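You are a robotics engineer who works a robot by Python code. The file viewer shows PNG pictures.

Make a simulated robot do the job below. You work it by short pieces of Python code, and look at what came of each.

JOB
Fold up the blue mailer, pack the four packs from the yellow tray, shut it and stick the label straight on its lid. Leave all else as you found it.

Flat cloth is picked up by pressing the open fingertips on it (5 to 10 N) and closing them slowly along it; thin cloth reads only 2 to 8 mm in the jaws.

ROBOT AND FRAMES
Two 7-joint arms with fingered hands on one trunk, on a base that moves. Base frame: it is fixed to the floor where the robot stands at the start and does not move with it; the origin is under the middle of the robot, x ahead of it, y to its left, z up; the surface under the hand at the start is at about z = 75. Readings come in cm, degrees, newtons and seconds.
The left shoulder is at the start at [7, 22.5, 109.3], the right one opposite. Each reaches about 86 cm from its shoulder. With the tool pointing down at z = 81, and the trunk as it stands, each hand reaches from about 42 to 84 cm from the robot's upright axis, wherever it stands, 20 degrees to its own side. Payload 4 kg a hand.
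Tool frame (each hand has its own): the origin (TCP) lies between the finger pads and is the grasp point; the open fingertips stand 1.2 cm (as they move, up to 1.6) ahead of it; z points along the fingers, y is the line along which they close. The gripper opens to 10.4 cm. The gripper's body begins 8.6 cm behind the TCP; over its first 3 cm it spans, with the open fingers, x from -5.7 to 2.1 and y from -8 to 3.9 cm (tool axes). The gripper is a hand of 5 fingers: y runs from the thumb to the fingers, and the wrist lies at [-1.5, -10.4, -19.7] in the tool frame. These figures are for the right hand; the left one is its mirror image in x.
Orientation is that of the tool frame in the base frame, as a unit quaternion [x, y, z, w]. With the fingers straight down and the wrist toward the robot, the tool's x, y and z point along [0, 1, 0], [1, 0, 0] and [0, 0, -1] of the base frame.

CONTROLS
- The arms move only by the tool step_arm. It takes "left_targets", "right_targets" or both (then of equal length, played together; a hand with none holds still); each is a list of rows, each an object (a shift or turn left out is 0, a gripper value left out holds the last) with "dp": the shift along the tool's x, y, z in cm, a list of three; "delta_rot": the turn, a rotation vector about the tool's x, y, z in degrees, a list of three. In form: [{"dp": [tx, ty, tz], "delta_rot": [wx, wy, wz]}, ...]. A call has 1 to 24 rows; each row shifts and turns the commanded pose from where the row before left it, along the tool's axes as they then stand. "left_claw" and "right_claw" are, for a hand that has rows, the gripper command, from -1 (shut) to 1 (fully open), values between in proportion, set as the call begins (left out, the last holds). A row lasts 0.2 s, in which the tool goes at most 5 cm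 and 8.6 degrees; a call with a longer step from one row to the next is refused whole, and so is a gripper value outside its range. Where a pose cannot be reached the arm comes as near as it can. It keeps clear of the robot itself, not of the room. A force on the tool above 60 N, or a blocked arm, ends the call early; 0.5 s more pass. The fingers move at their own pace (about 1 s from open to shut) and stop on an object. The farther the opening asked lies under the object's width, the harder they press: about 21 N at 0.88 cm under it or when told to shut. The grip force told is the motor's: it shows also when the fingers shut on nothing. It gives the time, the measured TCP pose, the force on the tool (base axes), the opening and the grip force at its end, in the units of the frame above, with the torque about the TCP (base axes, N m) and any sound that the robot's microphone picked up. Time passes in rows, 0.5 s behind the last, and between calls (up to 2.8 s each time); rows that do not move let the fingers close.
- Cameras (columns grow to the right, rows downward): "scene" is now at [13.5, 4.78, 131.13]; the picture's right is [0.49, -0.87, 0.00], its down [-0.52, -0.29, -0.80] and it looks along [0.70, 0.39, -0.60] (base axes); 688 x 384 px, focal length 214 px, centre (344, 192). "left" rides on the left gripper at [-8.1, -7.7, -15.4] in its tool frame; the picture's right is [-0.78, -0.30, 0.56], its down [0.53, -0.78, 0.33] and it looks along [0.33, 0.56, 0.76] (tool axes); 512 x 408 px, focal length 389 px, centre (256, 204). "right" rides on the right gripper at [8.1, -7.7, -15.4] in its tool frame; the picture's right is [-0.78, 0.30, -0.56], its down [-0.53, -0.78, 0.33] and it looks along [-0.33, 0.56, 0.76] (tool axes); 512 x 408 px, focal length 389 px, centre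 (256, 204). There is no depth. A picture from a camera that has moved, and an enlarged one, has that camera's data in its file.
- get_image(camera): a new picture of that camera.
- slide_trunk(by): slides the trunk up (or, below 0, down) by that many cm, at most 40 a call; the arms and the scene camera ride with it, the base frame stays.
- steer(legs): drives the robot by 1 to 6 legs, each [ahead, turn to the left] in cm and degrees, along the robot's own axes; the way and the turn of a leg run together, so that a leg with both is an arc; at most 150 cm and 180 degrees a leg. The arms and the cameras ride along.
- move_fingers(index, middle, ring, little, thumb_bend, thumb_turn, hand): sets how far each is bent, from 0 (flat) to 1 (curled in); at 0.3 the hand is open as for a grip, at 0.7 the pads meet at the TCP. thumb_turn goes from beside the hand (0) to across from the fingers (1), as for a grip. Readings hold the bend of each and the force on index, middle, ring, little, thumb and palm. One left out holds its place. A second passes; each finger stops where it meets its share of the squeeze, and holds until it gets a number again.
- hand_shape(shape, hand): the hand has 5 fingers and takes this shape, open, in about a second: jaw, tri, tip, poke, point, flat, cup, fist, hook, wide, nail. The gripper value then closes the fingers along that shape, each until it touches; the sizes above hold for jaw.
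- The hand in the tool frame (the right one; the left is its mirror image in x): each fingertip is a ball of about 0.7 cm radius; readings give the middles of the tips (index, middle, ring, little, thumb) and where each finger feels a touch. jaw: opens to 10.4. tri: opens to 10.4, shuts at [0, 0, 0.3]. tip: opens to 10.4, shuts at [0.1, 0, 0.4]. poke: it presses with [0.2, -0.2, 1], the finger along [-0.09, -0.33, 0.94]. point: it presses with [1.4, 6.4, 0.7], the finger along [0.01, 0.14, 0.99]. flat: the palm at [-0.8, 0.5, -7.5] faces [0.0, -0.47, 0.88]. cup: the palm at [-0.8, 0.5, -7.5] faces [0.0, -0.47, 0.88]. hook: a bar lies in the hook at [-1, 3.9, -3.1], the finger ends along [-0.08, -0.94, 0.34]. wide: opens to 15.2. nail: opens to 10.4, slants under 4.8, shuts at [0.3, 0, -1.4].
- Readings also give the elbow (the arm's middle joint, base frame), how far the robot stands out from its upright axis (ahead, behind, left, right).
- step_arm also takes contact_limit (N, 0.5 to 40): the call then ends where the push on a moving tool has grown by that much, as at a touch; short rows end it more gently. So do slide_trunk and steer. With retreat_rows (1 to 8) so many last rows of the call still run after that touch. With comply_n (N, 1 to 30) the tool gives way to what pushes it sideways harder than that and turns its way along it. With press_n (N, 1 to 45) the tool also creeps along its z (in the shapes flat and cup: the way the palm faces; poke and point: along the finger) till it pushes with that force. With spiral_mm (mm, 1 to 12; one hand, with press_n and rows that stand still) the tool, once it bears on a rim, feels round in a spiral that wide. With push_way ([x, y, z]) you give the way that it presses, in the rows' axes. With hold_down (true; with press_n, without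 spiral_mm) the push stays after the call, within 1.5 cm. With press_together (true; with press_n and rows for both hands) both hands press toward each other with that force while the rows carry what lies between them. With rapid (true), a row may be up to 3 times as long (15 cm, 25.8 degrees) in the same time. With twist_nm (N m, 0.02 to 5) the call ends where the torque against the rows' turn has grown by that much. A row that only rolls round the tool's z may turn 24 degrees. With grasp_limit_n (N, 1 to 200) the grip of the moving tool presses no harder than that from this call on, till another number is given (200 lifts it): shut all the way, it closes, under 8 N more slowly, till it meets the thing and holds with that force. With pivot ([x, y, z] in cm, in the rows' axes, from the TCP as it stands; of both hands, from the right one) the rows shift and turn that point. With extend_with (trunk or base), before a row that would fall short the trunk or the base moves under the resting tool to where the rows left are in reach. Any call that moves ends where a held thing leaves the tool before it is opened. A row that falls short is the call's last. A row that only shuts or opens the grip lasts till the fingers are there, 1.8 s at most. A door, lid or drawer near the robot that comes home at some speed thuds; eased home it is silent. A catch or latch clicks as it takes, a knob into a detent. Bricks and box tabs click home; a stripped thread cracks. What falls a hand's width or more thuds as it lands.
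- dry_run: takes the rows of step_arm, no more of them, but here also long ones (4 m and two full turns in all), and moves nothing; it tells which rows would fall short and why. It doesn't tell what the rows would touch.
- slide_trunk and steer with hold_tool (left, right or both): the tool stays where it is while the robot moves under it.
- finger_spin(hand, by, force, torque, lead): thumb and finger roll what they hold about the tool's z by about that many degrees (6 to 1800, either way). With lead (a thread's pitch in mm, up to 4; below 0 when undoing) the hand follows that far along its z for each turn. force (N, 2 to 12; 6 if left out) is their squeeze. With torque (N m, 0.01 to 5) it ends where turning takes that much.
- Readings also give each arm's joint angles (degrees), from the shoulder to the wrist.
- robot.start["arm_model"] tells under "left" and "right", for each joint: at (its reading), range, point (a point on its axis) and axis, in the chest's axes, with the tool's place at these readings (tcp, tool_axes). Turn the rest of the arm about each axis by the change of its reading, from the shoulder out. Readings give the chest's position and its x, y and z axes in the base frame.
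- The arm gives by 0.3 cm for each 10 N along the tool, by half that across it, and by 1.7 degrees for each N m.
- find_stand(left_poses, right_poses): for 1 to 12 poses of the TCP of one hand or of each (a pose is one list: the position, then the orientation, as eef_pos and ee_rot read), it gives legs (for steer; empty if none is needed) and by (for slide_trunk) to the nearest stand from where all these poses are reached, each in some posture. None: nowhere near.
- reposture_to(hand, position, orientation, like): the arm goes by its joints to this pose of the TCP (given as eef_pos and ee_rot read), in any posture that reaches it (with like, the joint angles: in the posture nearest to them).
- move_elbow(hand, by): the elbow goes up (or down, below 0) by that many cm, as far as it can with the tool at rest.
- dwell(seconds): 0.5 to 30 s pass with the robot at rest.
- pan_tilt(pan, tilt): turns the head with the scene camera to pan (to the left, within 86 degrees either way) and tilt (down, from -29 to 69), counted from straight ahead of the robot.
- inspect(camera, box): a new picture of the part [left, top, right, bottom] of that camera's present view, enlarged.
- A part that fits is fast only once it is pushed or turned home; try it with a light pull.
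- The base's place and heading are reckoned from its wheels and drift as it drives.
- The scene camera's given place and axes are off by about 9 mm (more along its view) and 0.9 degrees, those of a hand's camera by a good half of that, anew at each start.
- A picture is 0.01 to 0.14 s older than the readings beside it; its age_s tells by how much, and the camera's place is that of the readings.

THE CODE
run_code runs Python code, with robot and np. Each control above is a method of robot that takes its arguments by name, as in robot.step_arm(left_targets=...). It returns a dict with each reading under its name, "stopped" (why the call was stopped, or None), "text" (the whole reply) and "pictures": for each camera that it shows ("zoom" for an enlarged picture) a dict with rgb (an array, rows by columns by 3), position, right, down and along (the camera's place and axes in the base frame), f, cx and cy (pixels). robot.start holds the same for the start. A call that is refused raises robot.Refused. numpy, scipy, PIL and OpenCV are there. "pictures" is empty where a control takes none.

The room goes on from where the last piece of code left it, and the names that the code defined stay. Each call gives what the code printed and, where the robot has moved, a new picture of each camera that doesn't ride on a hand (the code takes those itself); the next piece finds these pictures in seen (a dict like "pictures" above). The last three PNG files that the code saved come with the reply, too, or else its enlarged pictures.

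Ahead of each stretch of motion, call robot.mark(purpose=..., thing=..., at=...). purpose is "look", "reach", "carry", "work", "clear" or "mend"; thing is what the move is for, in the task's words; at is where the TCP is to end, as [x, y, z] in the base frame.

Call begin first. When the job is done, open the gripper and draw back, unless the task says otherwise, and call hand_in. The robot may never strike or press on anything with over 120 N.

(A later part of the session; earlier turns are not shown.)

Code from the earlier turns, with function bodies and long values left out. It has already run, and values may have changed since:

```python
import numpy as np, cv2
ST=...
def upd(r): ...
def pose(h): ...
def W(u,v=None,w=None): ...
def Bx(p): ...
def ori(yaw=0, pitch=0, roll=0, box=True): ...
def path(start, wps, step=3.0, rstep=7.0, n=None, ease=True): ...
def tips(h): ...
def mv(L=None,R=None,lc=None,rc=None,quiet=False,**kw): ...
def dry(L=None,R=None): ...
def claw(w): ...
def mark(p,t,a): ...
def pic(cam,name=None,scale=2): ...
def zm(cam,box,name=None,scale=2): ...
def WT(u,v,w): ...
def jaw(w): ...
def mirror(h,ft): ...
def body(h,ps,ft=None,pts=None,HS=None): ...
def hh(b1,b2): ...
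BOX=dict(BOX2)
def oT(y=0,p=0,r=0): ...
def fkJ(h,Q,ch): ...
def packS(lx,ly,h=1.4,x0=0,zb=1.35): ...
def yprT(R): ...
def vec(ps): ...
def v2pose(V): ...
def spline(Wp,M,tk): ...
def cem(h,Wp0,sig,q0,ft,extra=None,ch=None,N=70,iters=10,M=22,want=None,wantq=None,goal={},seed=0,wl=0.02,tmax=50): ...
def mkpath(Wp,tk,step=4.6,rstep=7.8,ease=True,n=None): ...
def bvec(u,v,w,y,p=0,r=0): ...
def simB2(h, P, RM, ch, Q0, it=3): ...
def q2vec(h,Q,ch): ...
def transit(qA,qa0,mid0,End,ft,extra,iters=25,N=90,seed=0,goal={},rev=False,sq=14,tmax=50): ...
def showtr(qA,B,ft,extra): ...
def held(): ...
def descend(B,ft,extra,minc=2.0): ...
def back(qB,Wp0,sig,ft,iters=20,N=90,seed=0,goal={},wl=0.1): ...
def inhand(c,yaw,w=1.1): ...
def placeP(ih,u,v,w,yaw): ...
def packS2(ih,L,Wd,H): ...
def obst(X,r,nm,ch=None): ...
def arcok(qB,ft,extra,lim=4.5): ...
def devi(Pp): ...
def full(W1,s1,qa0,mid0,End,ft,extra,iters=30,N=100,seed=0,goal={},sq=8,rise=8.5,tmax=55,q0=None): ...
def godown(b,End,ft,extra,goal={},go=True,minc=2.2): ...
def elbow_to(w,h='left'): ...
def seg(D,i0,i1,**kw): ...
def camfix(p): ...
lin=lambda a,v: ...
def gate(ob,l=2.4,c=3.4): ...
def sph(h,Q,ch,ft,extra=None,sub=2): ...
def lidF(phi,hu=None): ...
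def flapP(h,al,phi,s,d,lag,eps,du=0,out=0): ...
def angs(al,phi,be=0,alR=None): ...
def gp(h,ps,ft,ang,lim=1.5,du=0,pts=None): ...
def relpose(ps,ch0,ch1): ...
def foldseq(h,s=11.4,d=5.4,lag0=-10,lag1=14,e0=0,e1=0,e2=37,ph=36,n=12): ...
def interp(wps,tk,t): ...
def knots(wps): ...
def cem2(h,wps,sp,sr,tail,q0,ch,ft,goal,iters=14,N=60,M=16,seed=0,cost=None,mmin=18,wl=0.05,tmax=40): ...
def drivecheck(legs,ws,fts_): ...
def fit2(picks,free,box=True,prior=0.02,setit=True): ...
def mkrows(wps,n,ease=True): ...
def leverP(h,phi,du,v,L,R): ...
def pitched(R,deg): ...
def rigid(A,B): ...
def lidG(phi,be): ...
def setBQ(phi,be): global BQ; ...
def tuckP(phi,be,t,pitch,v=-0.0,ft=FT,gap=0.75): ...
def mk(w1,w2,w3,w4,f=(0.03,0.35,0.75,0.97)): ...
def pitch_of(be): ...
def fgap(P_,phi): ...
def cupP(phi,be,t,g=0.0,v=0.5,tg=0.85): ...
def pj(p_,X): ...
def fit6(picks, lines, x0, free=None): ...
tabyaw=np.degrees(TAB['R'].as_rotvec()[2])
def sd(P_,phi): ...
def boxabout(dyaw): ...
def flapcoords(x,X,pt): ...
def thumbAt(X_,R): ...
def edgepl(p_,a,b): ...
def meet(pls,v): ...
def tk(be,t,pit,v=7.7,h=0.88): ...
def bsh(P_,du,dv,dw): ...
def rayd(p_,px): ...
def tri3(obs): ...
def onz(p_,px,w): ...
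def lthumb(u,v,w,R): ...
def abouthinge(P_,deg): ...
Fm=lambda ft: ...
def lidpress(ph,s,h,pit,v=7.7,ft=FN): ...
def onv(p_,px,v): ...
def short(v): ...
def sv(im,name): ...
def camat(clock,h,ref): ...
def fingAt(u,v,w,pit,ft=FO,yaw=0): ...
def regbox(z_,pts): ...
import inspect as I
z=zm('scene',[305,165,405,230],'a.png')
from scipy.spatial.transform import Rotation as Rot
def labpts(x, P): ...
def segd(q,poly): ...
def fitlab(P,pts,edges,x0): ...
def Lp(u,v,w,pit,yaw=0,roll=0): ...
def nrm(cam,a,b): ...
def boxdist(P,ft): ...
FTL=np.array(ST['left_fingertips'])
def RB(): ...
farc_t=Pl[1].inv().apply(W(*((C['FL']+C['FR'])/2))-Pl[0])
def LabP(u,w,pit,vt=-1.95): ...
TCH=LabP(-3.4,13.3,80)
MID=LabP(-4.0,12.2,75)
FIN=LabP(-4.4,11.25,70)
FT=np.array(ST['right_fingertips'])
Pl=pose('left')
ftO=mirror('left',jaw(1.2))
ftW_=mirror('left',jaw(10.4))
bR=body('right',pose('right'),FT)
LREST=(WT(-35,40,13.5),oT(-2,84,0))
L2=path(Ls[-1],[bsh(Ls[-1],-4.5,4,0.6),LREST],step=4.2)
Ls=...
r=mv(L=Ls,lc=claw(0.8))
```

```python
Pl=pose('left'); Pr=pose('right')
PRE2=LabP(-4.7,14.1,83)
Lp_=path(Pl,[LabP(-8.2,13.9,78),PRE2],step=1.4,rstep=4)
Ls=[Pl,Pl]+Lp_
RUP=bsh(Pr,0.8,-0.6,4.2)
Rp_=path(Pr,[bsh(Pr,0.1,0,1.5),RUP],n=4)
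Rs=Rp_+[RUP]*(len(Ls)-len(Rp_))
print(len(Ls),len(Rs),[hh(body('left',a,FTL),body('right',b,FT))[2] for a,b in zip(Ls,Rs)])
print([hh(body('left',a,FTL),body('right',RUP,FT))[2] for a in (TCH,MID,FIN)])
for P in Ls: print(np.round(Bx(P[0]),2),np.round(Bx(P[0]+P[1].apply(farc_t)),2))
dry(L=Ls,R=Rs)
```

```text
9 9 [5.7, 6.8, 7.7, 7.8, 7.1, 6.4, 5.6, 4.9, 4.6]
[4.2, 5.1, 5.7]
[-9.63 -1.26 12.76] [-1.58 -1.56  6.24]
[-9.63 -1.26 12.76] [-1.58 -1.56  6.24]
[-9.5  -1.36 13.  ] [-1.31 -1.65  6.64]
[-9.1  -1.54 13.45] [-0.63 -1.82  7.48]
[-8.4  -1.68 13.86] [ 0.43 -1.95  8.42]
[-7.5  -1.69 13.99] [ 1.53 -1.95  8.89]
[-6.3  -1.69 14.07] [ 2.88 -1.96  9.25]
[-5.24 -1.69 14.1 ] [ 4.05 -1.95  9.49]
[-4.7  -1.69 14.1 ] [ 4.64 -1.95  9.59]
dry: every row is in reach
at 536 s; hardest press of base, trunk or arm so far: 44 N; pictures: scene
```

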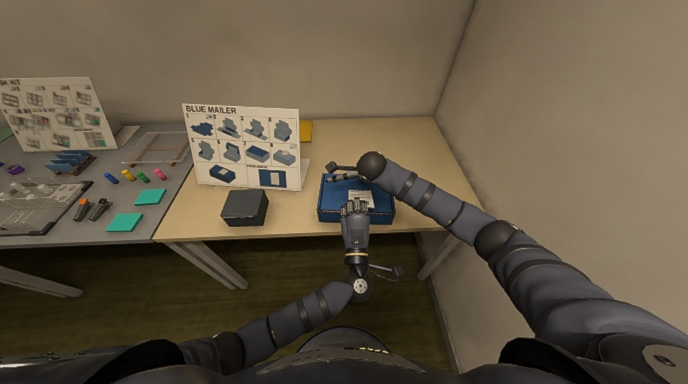

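```python
Lp_=path(Pl,[LabP(-9.2,14.0,78),LabP(-7.2,14.3,82),PRE2],step=1.4,rstep=4)
Ls=[Pl,Pl]+Lp_
Rs=Rp_+[RUP]*(len(Ls)-len(Rp_))
mark('mend','label',PRE2[0])
r=mv(L=Ls,R=Rs,lc=-1,grasp_limit_n=9)
print(r['stopped'],ST['left_gripper_width'],ST['left_finger forces'],ST.get('left_touch'),ST['left_fingertips'])
zl=zm('scene',[305,165,405,230],'c.png')
pl=pic('left','a.png'); pr=pic('right','b.png')
```

```text
clock: 538.4 | left_touch: [[-0.57, -0.05, 0.22], [1.1, -0.1, 0.32], -, -, [0.06, -0.22, 0.36]] | left joints allow a turn about the tool's z of: [70.0, -20.0] | right joints allow a turn about the tool's z of: [50.0, -140.0] | hardest press of base, trunk or arm so far: 44 N | stops so far: 1  
  left box [-4.64 -1.7  14.  ] F [ 0.7  0.4 -0.1] M [-0.05, 0.01, -0.01] w 0.0 ff [3.9, 2.3, 0.0, 0.1, 5.5, 0.1] elb [2.7, 42.64, 88.17] q [18.0, 1.1, -65.1, 72.5, 70.7, 71.5, -62.4]
  right box [ 1.53 -2.2  13.82] F [-0.3 -0.6 -0.1] M [0.0, 0.0, -0.04] w 12.83 ff [0.0, 0.0, 0.0, 0.0, 0.1, 0.1] elb [19.75, -10.31, 101.08] q [51.9, 20.7, -57.8, 94.3, 22.4, -86.7, 57.7]
None 0.0 [3.9, 2.3, 0.0, 0.1, 5.5, 0.1] [[-0.57, -0.05, 0.22], [1.1, -0.1, 0.32], None, None, [0.06, -0.22, 0.36]] [[-0.61, 0.43, 0.44], [1.02, 0.34, 0.42], [2.76, -0.01, 0.06], [4.19, 0.19, -1.23], [-0.02, -0.64, 0.16]]
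at 538 s; hardest press of base, trunk or arm so far: 44 N; pictures: scene, c.png, a.png, b.png
```

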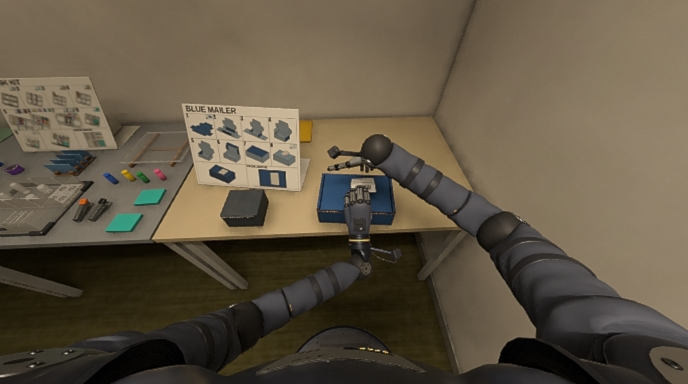

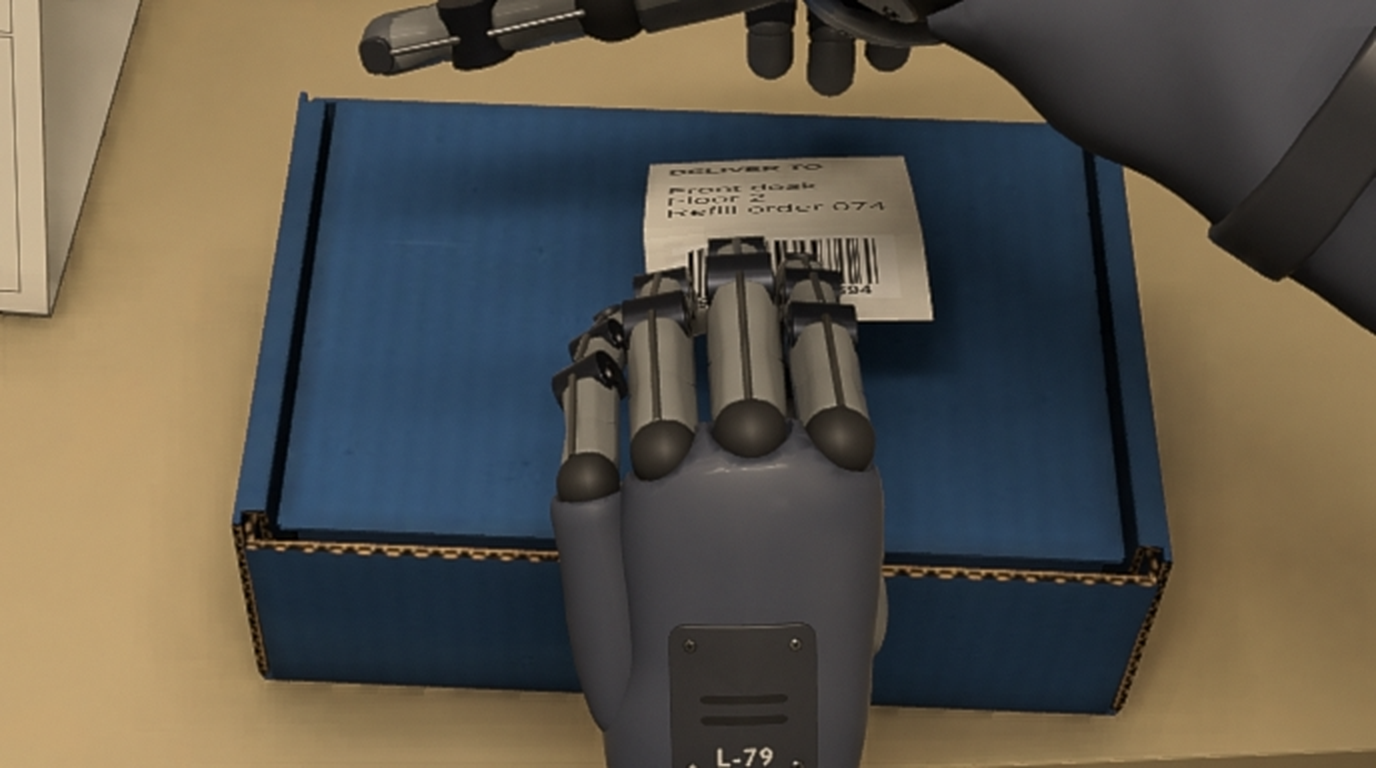

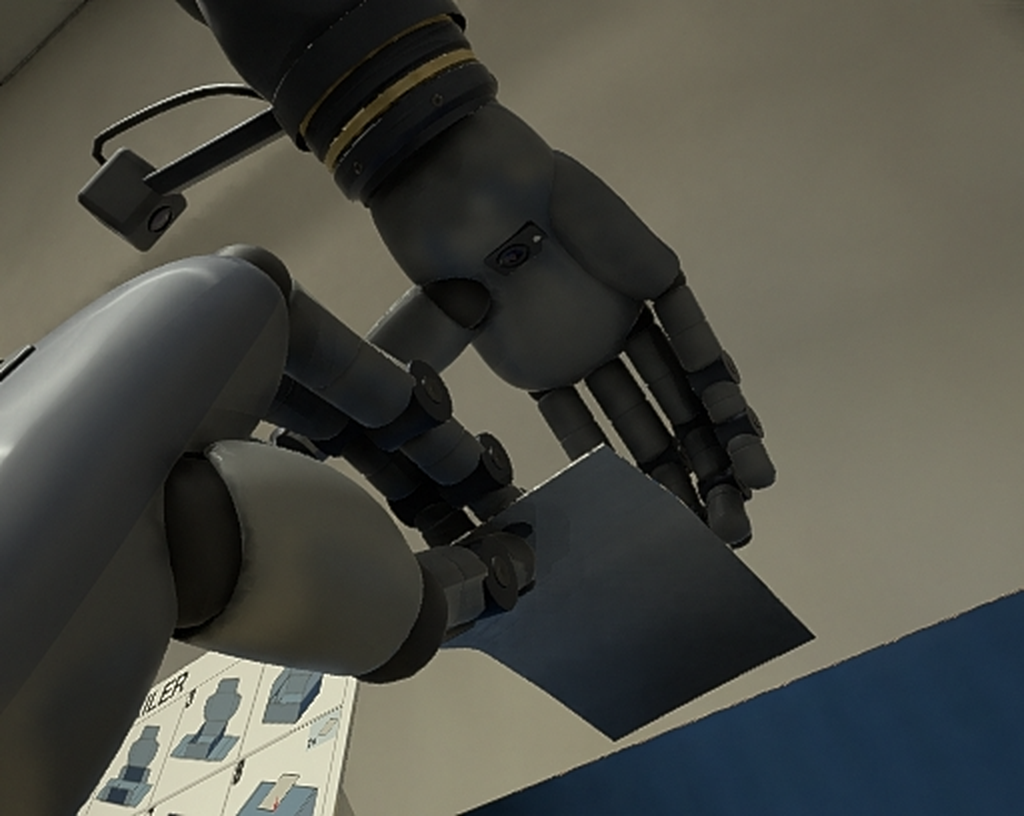

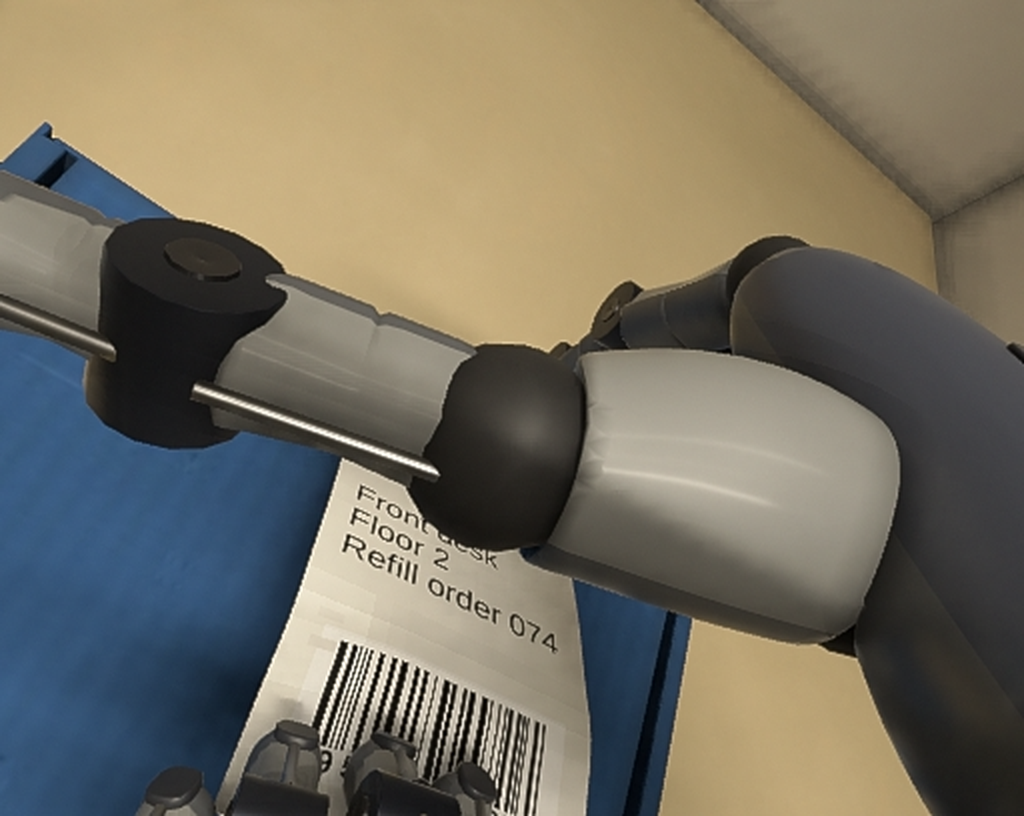

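```python
z2=zm('scene',[338,172,392,202],'c.png')
zc=zm('left',[210,200,430,380],'a.png')
Cn={}
for nm,a,b in (('FL',(650,163),(614,741)),('FR',(904,155),(816,636)),('NR',(933,320),(602,445))):
    X,e_=tri3([(zl,a),(pl,b)]); Cn[nm]=X; print(nm,np.round(Bx(X),2),e_)
print('old reg'); t_,y_=regbox(z,[((233,515),(-8.1,12.66,8.45)),((1171,556),(-8.1,-12.66,8.45)),((264,672),(-8.1,12.64,0)),((1117,709),(-8.1,-12.64,0)),((305,88),(8.3,12.5,8.45))])
print('new reg'); t2,y2=regbox(zl,[((232,522),(-8.1,12.66,8.45)),((1171,562),(-8.1,-12.66,8.45)),((263,678),(-8.1,12.64,0)),((1117,714),(-8.1,-12.64,0)),((304,94),(8.3,12.5,8.45))])
```

```text
FL [5.03 1.69 9.04] [0.07, 0.07]
FR [ 5.16 -5.93  9.64] [0.05, 0.05]
NR [-5.19 -5.78 14.34] [0.03, 0.03]
old reg
c [-14.86  13.45] yaw -5.2 res [[-0.05, 0.07], [-0.18, -0.05], [0.17, 0.0], [0.11, -0.11], [-0.05, 0.09]]
new reg
c [-15.05  13.47] yaw -5.11 res [[-0.05, 0.06], [-0.18, -0.03], [0.19, 0.0], [0.13, -0.1], [-0.09, 0.07]]
at 538 s; hardest press of base, trunk or arm so far: 44 N; pictures: c.png, a.png
```

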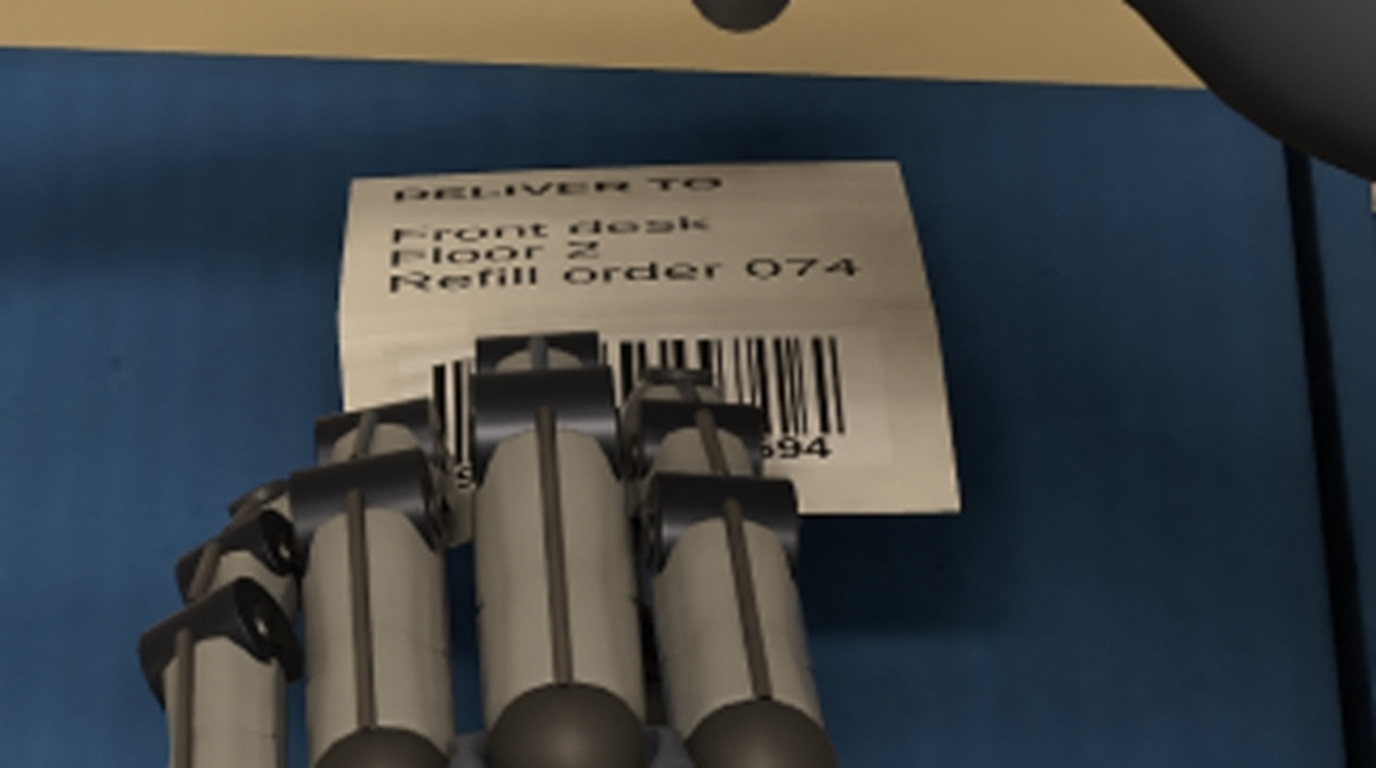

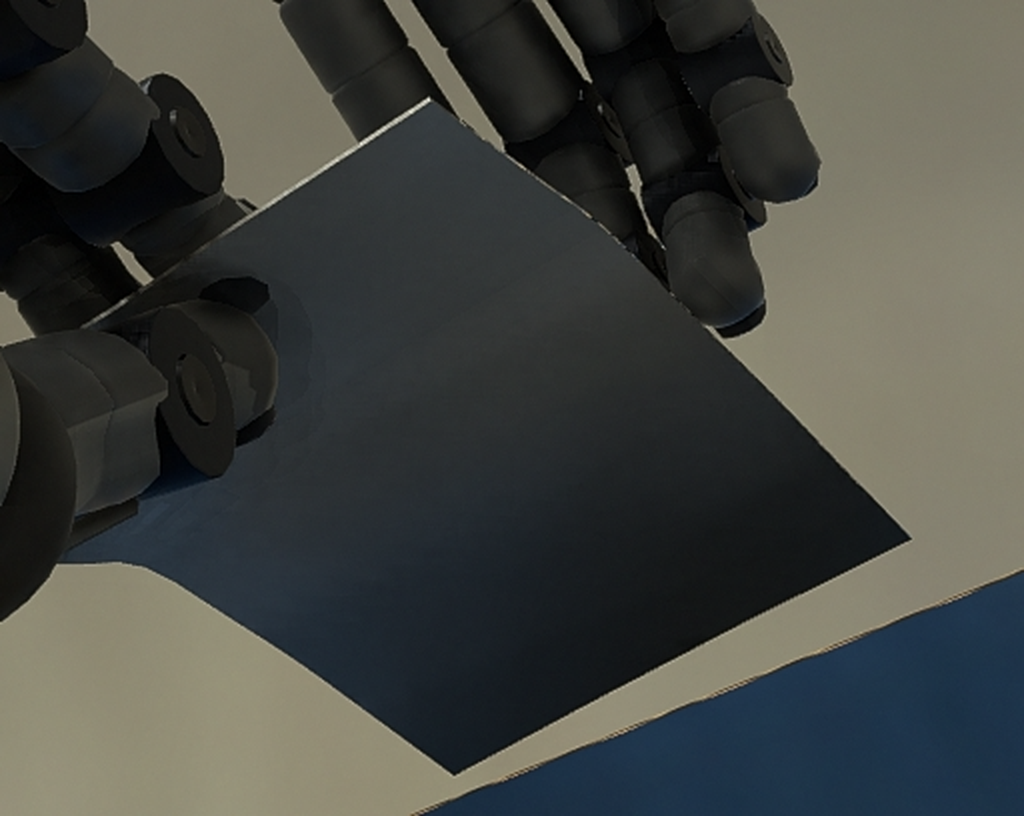

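```python
BOX['c']=np.array(WT(-15.03,13.42,0)); BOX['yaw']=tabyaw-5.2; print(BOX)
RBx=RB(); vb=RBx.apply([0,1,0])
Pl=pose('left')
for k,o in {'FL':[(z2,(351,178)),(zc,(454,775))],'FR':[(z2,(898,160)),(zc,(912,539))],'NR':[(z2,(961,513)),(zc,(430,97))]}.items():
    Cn[k]=tri3(o)[0]; print(k,np.round(Bx(Cn[k]),2))
ewb=Cn['FL']-Cn['FR']; ewb/=np.linalg.norm(ewb); e2=RBx.inv().apply(ewb); print('yaw',np.degrees(np.arctan2(-e2[0],e2[1])),'roll',np.degrees(np.arcsin(e2[2])))
ax=np.cross(ewb,vb); Rc=Rot.from_rotvec(ax/np.linalg.norm(ax)*np.arcsin(np.linalg.norm(ax)))
Rsq=Rc*Pl[1]
farc_t=Pl[1].inv().apply((Cn['FL']+Cn['FR'])/2-Pl[0]); print(np.round(farc_t,2))
def LabP(u,w,pit,vt=-1.95):
    R=Rot.from_rotvec(vb*np.radians(83-pit))*Rsq
    off=RBx.inv().apply(R.apply(farc_t))
    return (W(u,vt-off[1],w),R)
TCH=LabP(-3.8,13.5,80); MID=LabP(-4.5,12.3,75); FIN=LabP(-5.0,11.35,70)
FTL=np.array(ST['left_fingertips'])
Ls=path(Pl,[LabP(-4.0,14.0,82),TCH,MID,FIN],step=0.9,rstep=3)
bR=body('right',pose('right'),FT)
for P in Ls: print(np.round(Bx(P[0]),2),np.round(Bx(P[0]+P[1].apply(farc_t)),2),boxdist(P,FTL),hh(body('left',P,FTL),bR)[2])
dry(L=Ls)
```

```text
{'c': array([44.78, 19.14, 74.89]), 'yaw': np.float64(0.40241399081302465)}
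FL [5.21 1.65 9.01]
FR [ 5.35 -5.95  9.59]
NR [-5.   -5.81 14.36]
yaw 1.0088899457296492 roll -4.390766250124717
[-0.54 -3.5  10.22]
[-4.36 -1.7  14.  ] [ 5.35 -2.11  9.26] (np.float64(3.01), np.float64(2.12), np.float64(9.83)) 5.0
[-4.16 -1.7  14.  ] [ 5.51 -2.02  9.17] (np.float64(3.03), np.float64(2.11), np.float64(9.79)) 4.8
[-3.87 -1.7  13.81] [ 5.68 -1.95  8.73] (np.float64(2.88), np.float64(2.0), np.float64(9.79)) 4.7
[-3.94 -1.7  13.08] [ 5.36 -1.95  7.57] (np.float64(2.25), np.float64(1.55), np.float64(9.99)) 5.1
[-4.41 -1.7  12.44] [ 4.62 -1.95  6.49] (np.float64(1.73), np.float64(1.18), np.float64(9.58)) 5.7
[-4.73 -1.7  11.88] [ 4.02 -1.95  5.52] (np.float64(1.29), np.float64(0.79), np.float64(9.13)) 6.2
[-4.92 -1.7  11.51] [ 3.6  -1.95  4.85] (np.float64(1.0), np.float64(0.51), np.float64(8.84)) 6.4
[-5.   -1.7  11.35] [ 3.41 -1.95  4.55] (np.float64(0.88), np.float64(0.4), np.float64(8.71)) 6.5
dry: every row is in reach
at 538 s; hardest press of base, trunk or arm so far: 44 N; pictures: scene
```

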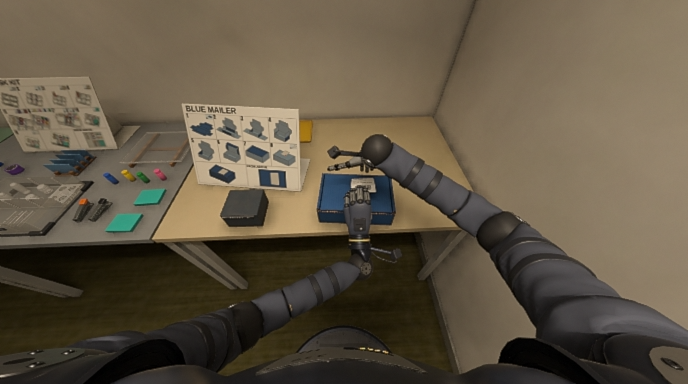

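```python
FIN=LabP(-4.95,11.55,70)
Ls=path(Pl,[LabP(-4.0,14.0,82),TCH,MID,FIN],step=0.9,rstep=3)
mark('mend','label',FIN[0])
r=mv(L=Ls,contact_limit=4)
print(r['stopped'],ST['left_gripper_width'],ST['left_finger forces'],ST.get('left_touch'))
pl=pic('left','a.png')
z2=zm('scene',[338,172,392,202],'b.png')
```

```text
clock: 540.7 | left_touch: [[-0.64, -0.09, 0.4], [1.15, -0.19, 0.27], -, -, [-0.05, -0.18, 0.33]] | left joints allow a turn about the tool's z of: [90.0, -30.0] | hardest press of base, trunk or arm so far: 44 N | stops so far: 1  
  left box [-4.92 -1.6  11.56] F [-0.3 -0.5  0.6] M [0.0, -0.04, 0.01] w 0.0 ff [4.6, 2.9, 0.0, 0.1, 6.8, 0.1] elb [0.55, 44.21, 87.61] q [14.0, 3.8, -62.3, 82.3, 81.7, 60.6, -76.2]
None 0.0 [4.6, 2.9, 0.0, 0.1, 6.8, 0.1] [[-0.64, -0.09, 0.4], [1.15, -0.19, 0.27], None, None, [-0.05, -0.18, 0.33]]
at 541 s; hardest press of base, trunk or arm so far: 44 N; pictures: scene, a.png, b.png
```

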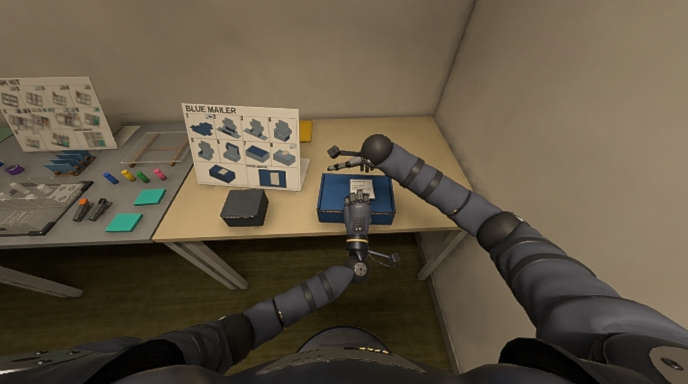

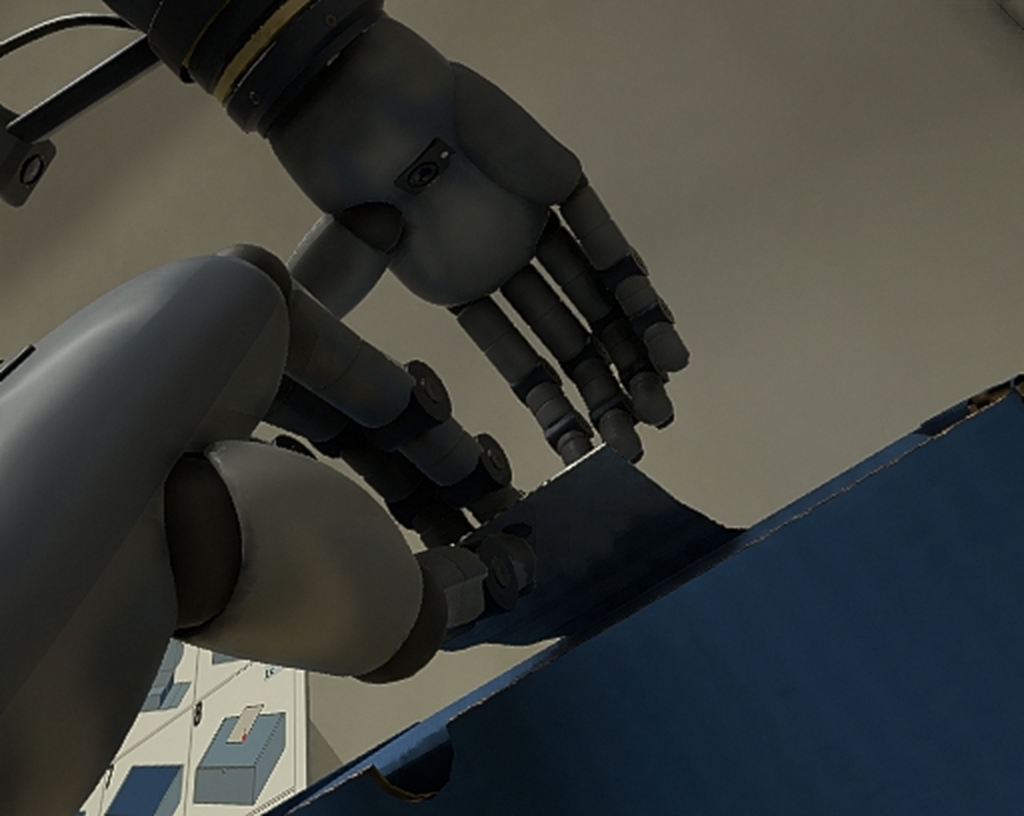

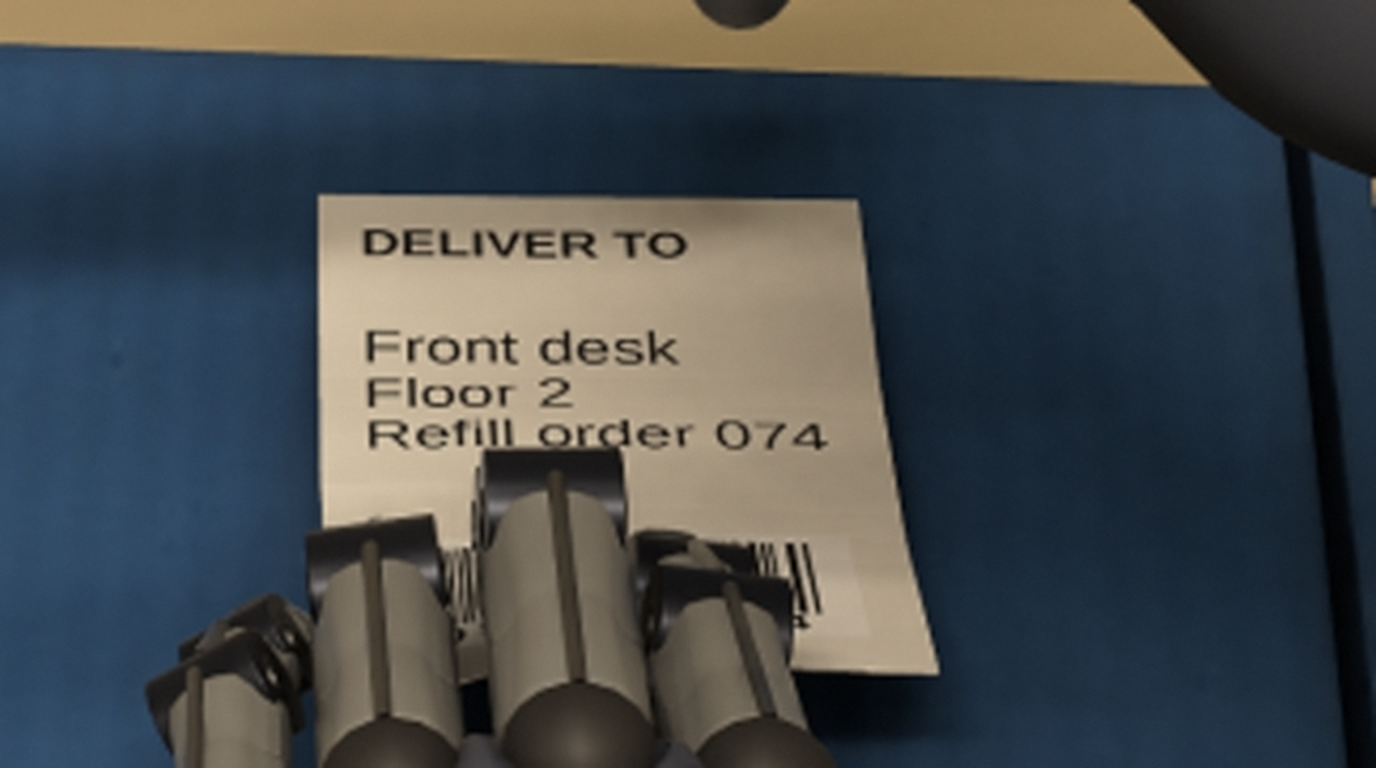

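```python
A=Bx(onz(z2,(318,195),8.1)); B=Bx(onz(z2,(858,200),8.1)); N=Bx(tri3([(z2,(939,675)),(pl,(604,445))])[0])
b0=Bx(onz(z2,(0,44),8.1)); b1=Bx(onz(z2,(1200,86),8.1))
yw=lambda a,b: np.degrees(np.arctan2(b[0]-a[0],a[1]-b[1]))
print(np.round([A,B,N,b0,b1],2)); print('label',yw(A,B),'lid',yw(b0,b1),'edge',np.degrees(np.arctan2(B[1]-N[1],B[0]-N[0])))
Pl=pose('left'); print(np.round((Pl[1]*FIN[1].inv()).as_rotvec(degrees=True),2))
```

```text
[[  5.6    2.18   8.1 ]
 [  5.87  -5.5    8.1 ]
 [ -5.51  -5.71  11.72]
 [  8.38   6.89   8.1 ]
 [  8.37 -10.53   8.1 ]]
label 2.0525404289494205 lid -0.018281224991337816 edge 1.085570106493191
[ 0.02 -0.1   0.03]
at 541 s; hardest press of base, trunk or arm so far: 44 N; pictures: none, as the robot has not moved
```

```python
FT=np.array(ST['right_fingertips']); print(FT.tolist())
Rr=ori(0,0,0)
best=None
for a in np.arange(-8,8.1,0.5):
    R_=Rr*Rot.from_euler('y',a,degrees=True); d_=abs(R_.apply(FT[0])[2]-R_.apply(FT[1])[2])
    if best is None or d_<best[0]: best=(d_,a,R_)
print(best[:2]); Rp=best[2]
def RP(u,v,w,R=None):
    R=Rp if R is None else R
    return (W(u,v,w)-R.apply((FT[0]+FT[1])/2),R)
FIN2=(bsh(FIN,0.2,0,0)[0],Rot.from_euler('z',-1.6,degrees=True)*FIN[1])
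H1=RP(4.0,-1.95,9.9)
Rs=path(pose('right'),[H1],n=5)
Ls=path(FIN,[FIN2],n=2)+[FIN2]*3
print([hh(body('left',a,FTL),body('right',b,FT)) for a,b in zip(Ls,Rs)],hh(body('left',FIN2,mirror('left',jaw(3.5))),body('right',RP(4.0,-1.95,9.1),FT)))
mark('work','label',RP(4.0,-1.95,9.2)[0])
r=mv(L=Ls,R=Rs)
z2=zm('scene',[338,172,392,202],'b.png')
r=mv(R=[H1]*7,press_n=9,hold_down=True)
print(r['stopped'],ST['right_finger forces'],ST.get('right_touch'),ST['left_finger forces'],ST['left_ft_force'])
print(np.round([Bx(t) for t in tips('right')],2))
zl=zm('scene',[338,172,392,202],'c.png')
pl=pic('left','a.png')
```

```text
[[0.53, 3.5, 0.42], [-1.16, 3.1, 0.59], [-2.72, 3.62, -0.01], [-4.27, 3.79, -1.14], [10.5, -3.92, -6.9]]
(np.float64(0.007238031963241853), np.float64(-5.5))
[('middle', 'thenar', 5.9), ('middle', 'thenar', 5.1), ('middle', 'thenar', 4.2), ('middle', 'thenar', 3.6), ('middle', 'thenar', 3.3)] ('ring', 'thenar', 0.9)
clock: 542.7 | left_touch: [[-0.59, -0.09, 0.25], [1.06, -0.17, 0.31], -, -, [-0.04, -0.13, 0.33]] | left joints allow a turn about the tool's z of: [90.0, -30.0] | right joints allow a turn about the tool's z of: [110.0, -140.0] | hardest press of base, trunk or arm so far: 44 N | stops so far: 1  
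  left box [-4.77 -1.89 11.46] F [-0.2  0.5  0. ] M [-0.03, 0.01, 0.02] w 0.0 ff [4.5, 2.9, 0.0, 0.0, 7.1, 0.0] elb [0.65, 44.6, 87.61] q [14.4, 4.4, -62.4, 82.5, 81.9, 59.4, -75.6]
  right box [ 0.75 -1.48 10.38] F [-0.2  1.3  0.7] M [-0.01, -0.02, 0.02] w 12.83 ff [0.1, 0.1, 0.0, 0.1, 0.0, 0.0] elb [20.24, -8.76, 99.83] q [50.6, 17.9, -62.2, 91.6, 17.4, -87.9, 58.1]
clock: 544.5 | left_mean force: [1.16, 0.0, -0.43] | left_touch: [[-0.55, -0.05, 0.3], [1.12, -0.26, 0.25], -, -, [0.02, -0.22, 0.32]] | right_mean force: [-0.55, 0.09, 6.31] | right_still pressing with: 9 | right_touch: [[0.95, 3.63, 1.17], [-0.75, 2.91, 1.38], -, -, -] | right joints allow a turn about the tool's z of: [60.0, -140.0] | hardest press of base, trunk or arm so far: 44 N | stops so far: 1  
  right box [ 0.64 -1.57  9.7 ] F [0.5 0.9 8.4] M [0.04, -0.26, 0.04] w 12.78 ff [3.8, 4.1, 0.0, 0.0, 0.0, 0.0] elb [19.58, -8.81, 99.17] q [49.7, 18.2, -62.5, 91.5, 16.1, -86.5, 58.5]
None [3.8, 4.1, 0.0, 0.0, 0.0, 0.0] [[0.95, 3.63, 1.17], [-0.75, 2.91, 1.38], None, None, None] [4.2, 2.7, 0.1, 0.0, 7.0, 0.0] [0.4, 0.1, -0.7]
[[ 4.06 -0.89  9.36]
 [ 3.64 -2.73  9.36]
 [ 4.27 -4.26 10.03]
 [ 4.42 -5.7  11.3 ]
 [-3.4   9.53 15.51]]
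at 545 s; hardest press of base, trunk or arm so far: 44 N; pictures: scene, b.png, c.png, a.png
```

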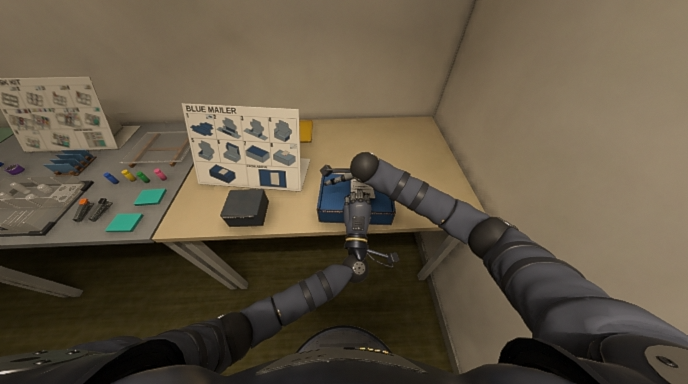

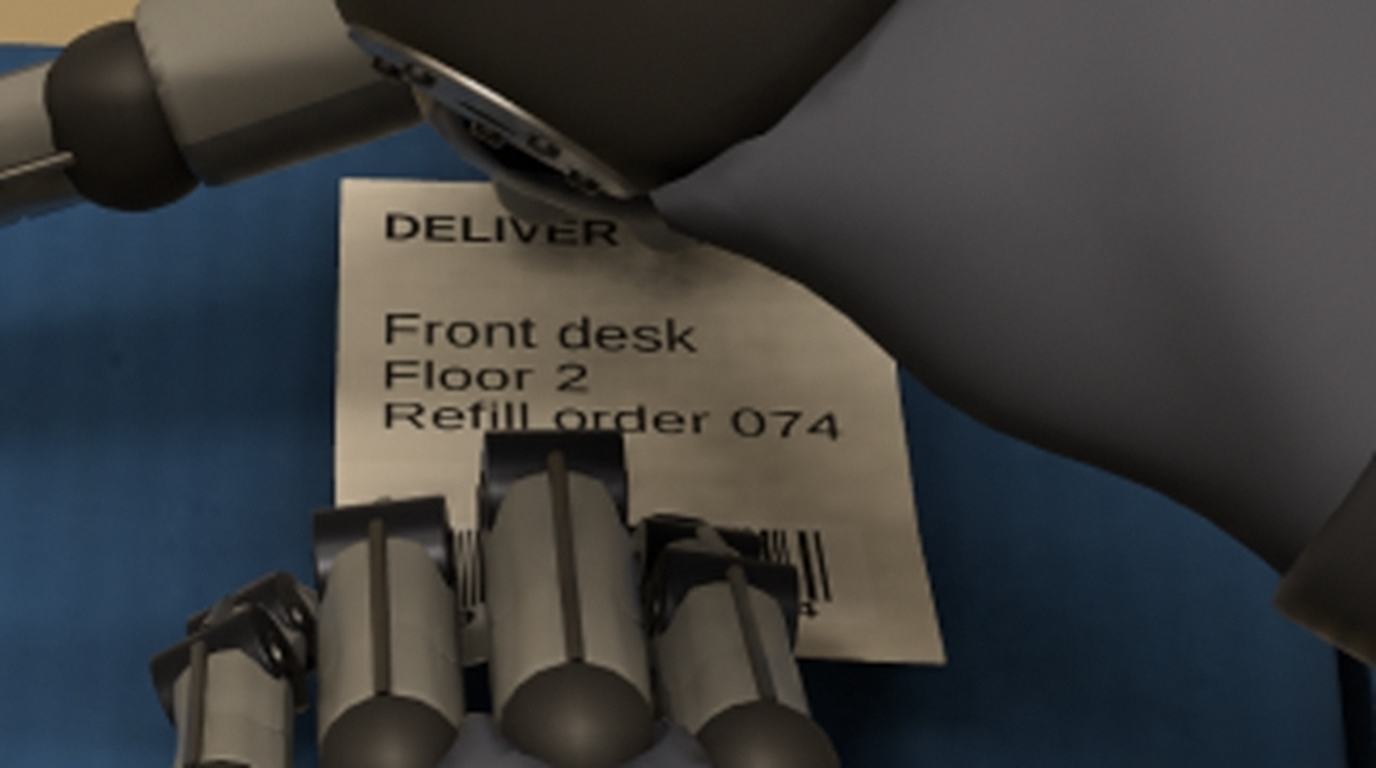

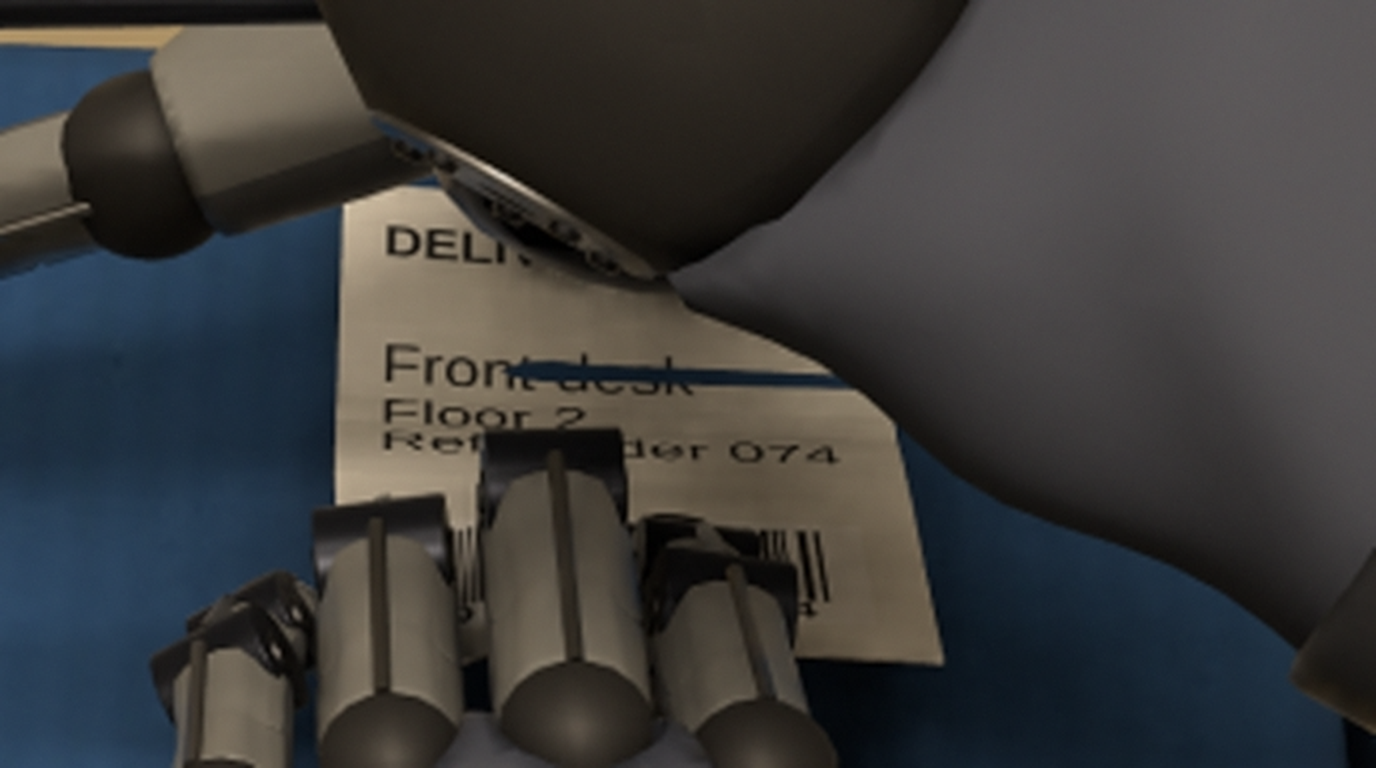

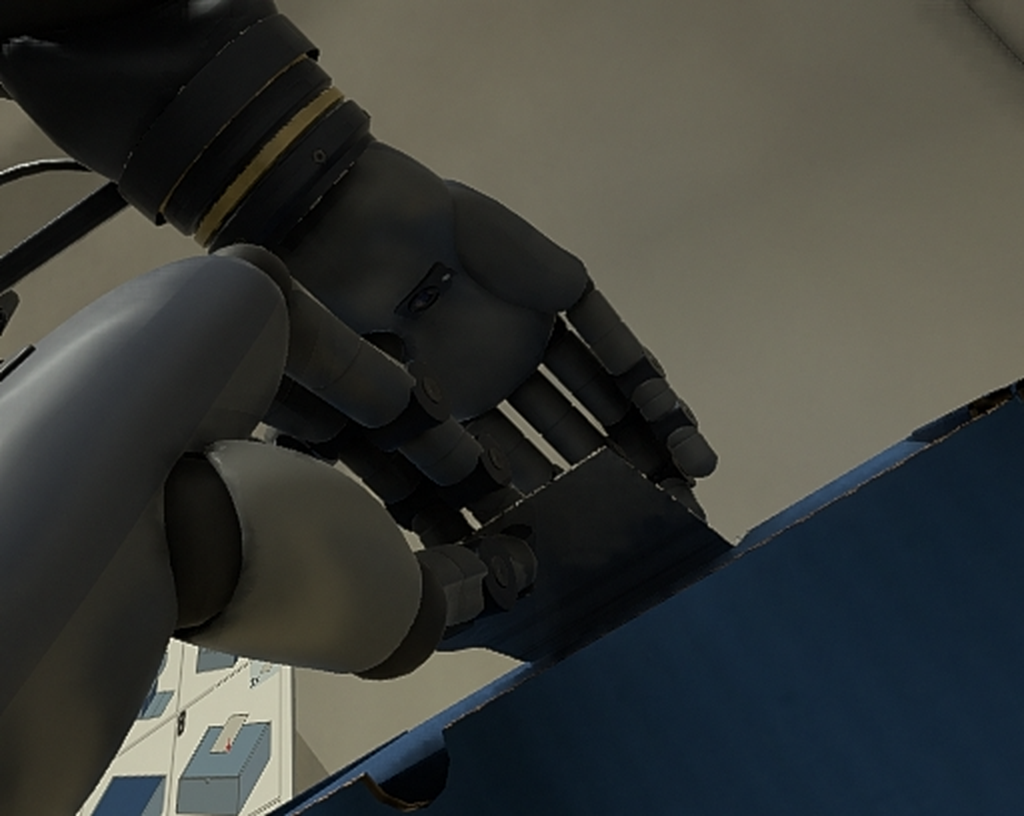

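```python
mark('clear','label',pose('left')[0])
r=robot.move_fingers(index=0.6,middle=0.6,ring=0.6,little=0.6,hand='left'); upd(r)
print(r['stopped'],ST['left_gripper_width'],ST['left_bend'],ST['left_finger forces'],r.get('left_touch'),ST['left_fingertips'],ST['left_ft_force'])
print(ST['right_finger forces'],ST['right_ft_force'],r.get('right_still pressing with'))
zl=zm('scene',[338,172,392,202],'c.png')
pl=pic('left','a.png')
```

```text
None 0.67 [0.65, 0.63, 0.68, 0.7, 0.7, 1.0] [0.0, 0.0, 0.0, 0.0, 1.0, 0.1] [None, None, None, None, [-0.04, -0.07, 0.4]] [[-0.58, 1.42, 0.49], [1.07, 1.52, 0.45], [2.63, 1.04, 0.02], [4.23, 0.81, -1.16], [0.01, -0.71, 0.27]] [0.8, -0.6, 0.1]
[3.0, 6.6, 0.0, 0.0, 0.0, 0.0] [0.2, 1.6, 9.7] 9
at 546 s; hardest press of base, trunk or arm so far: 44 N; pictures: scene, c.png, a.png
```

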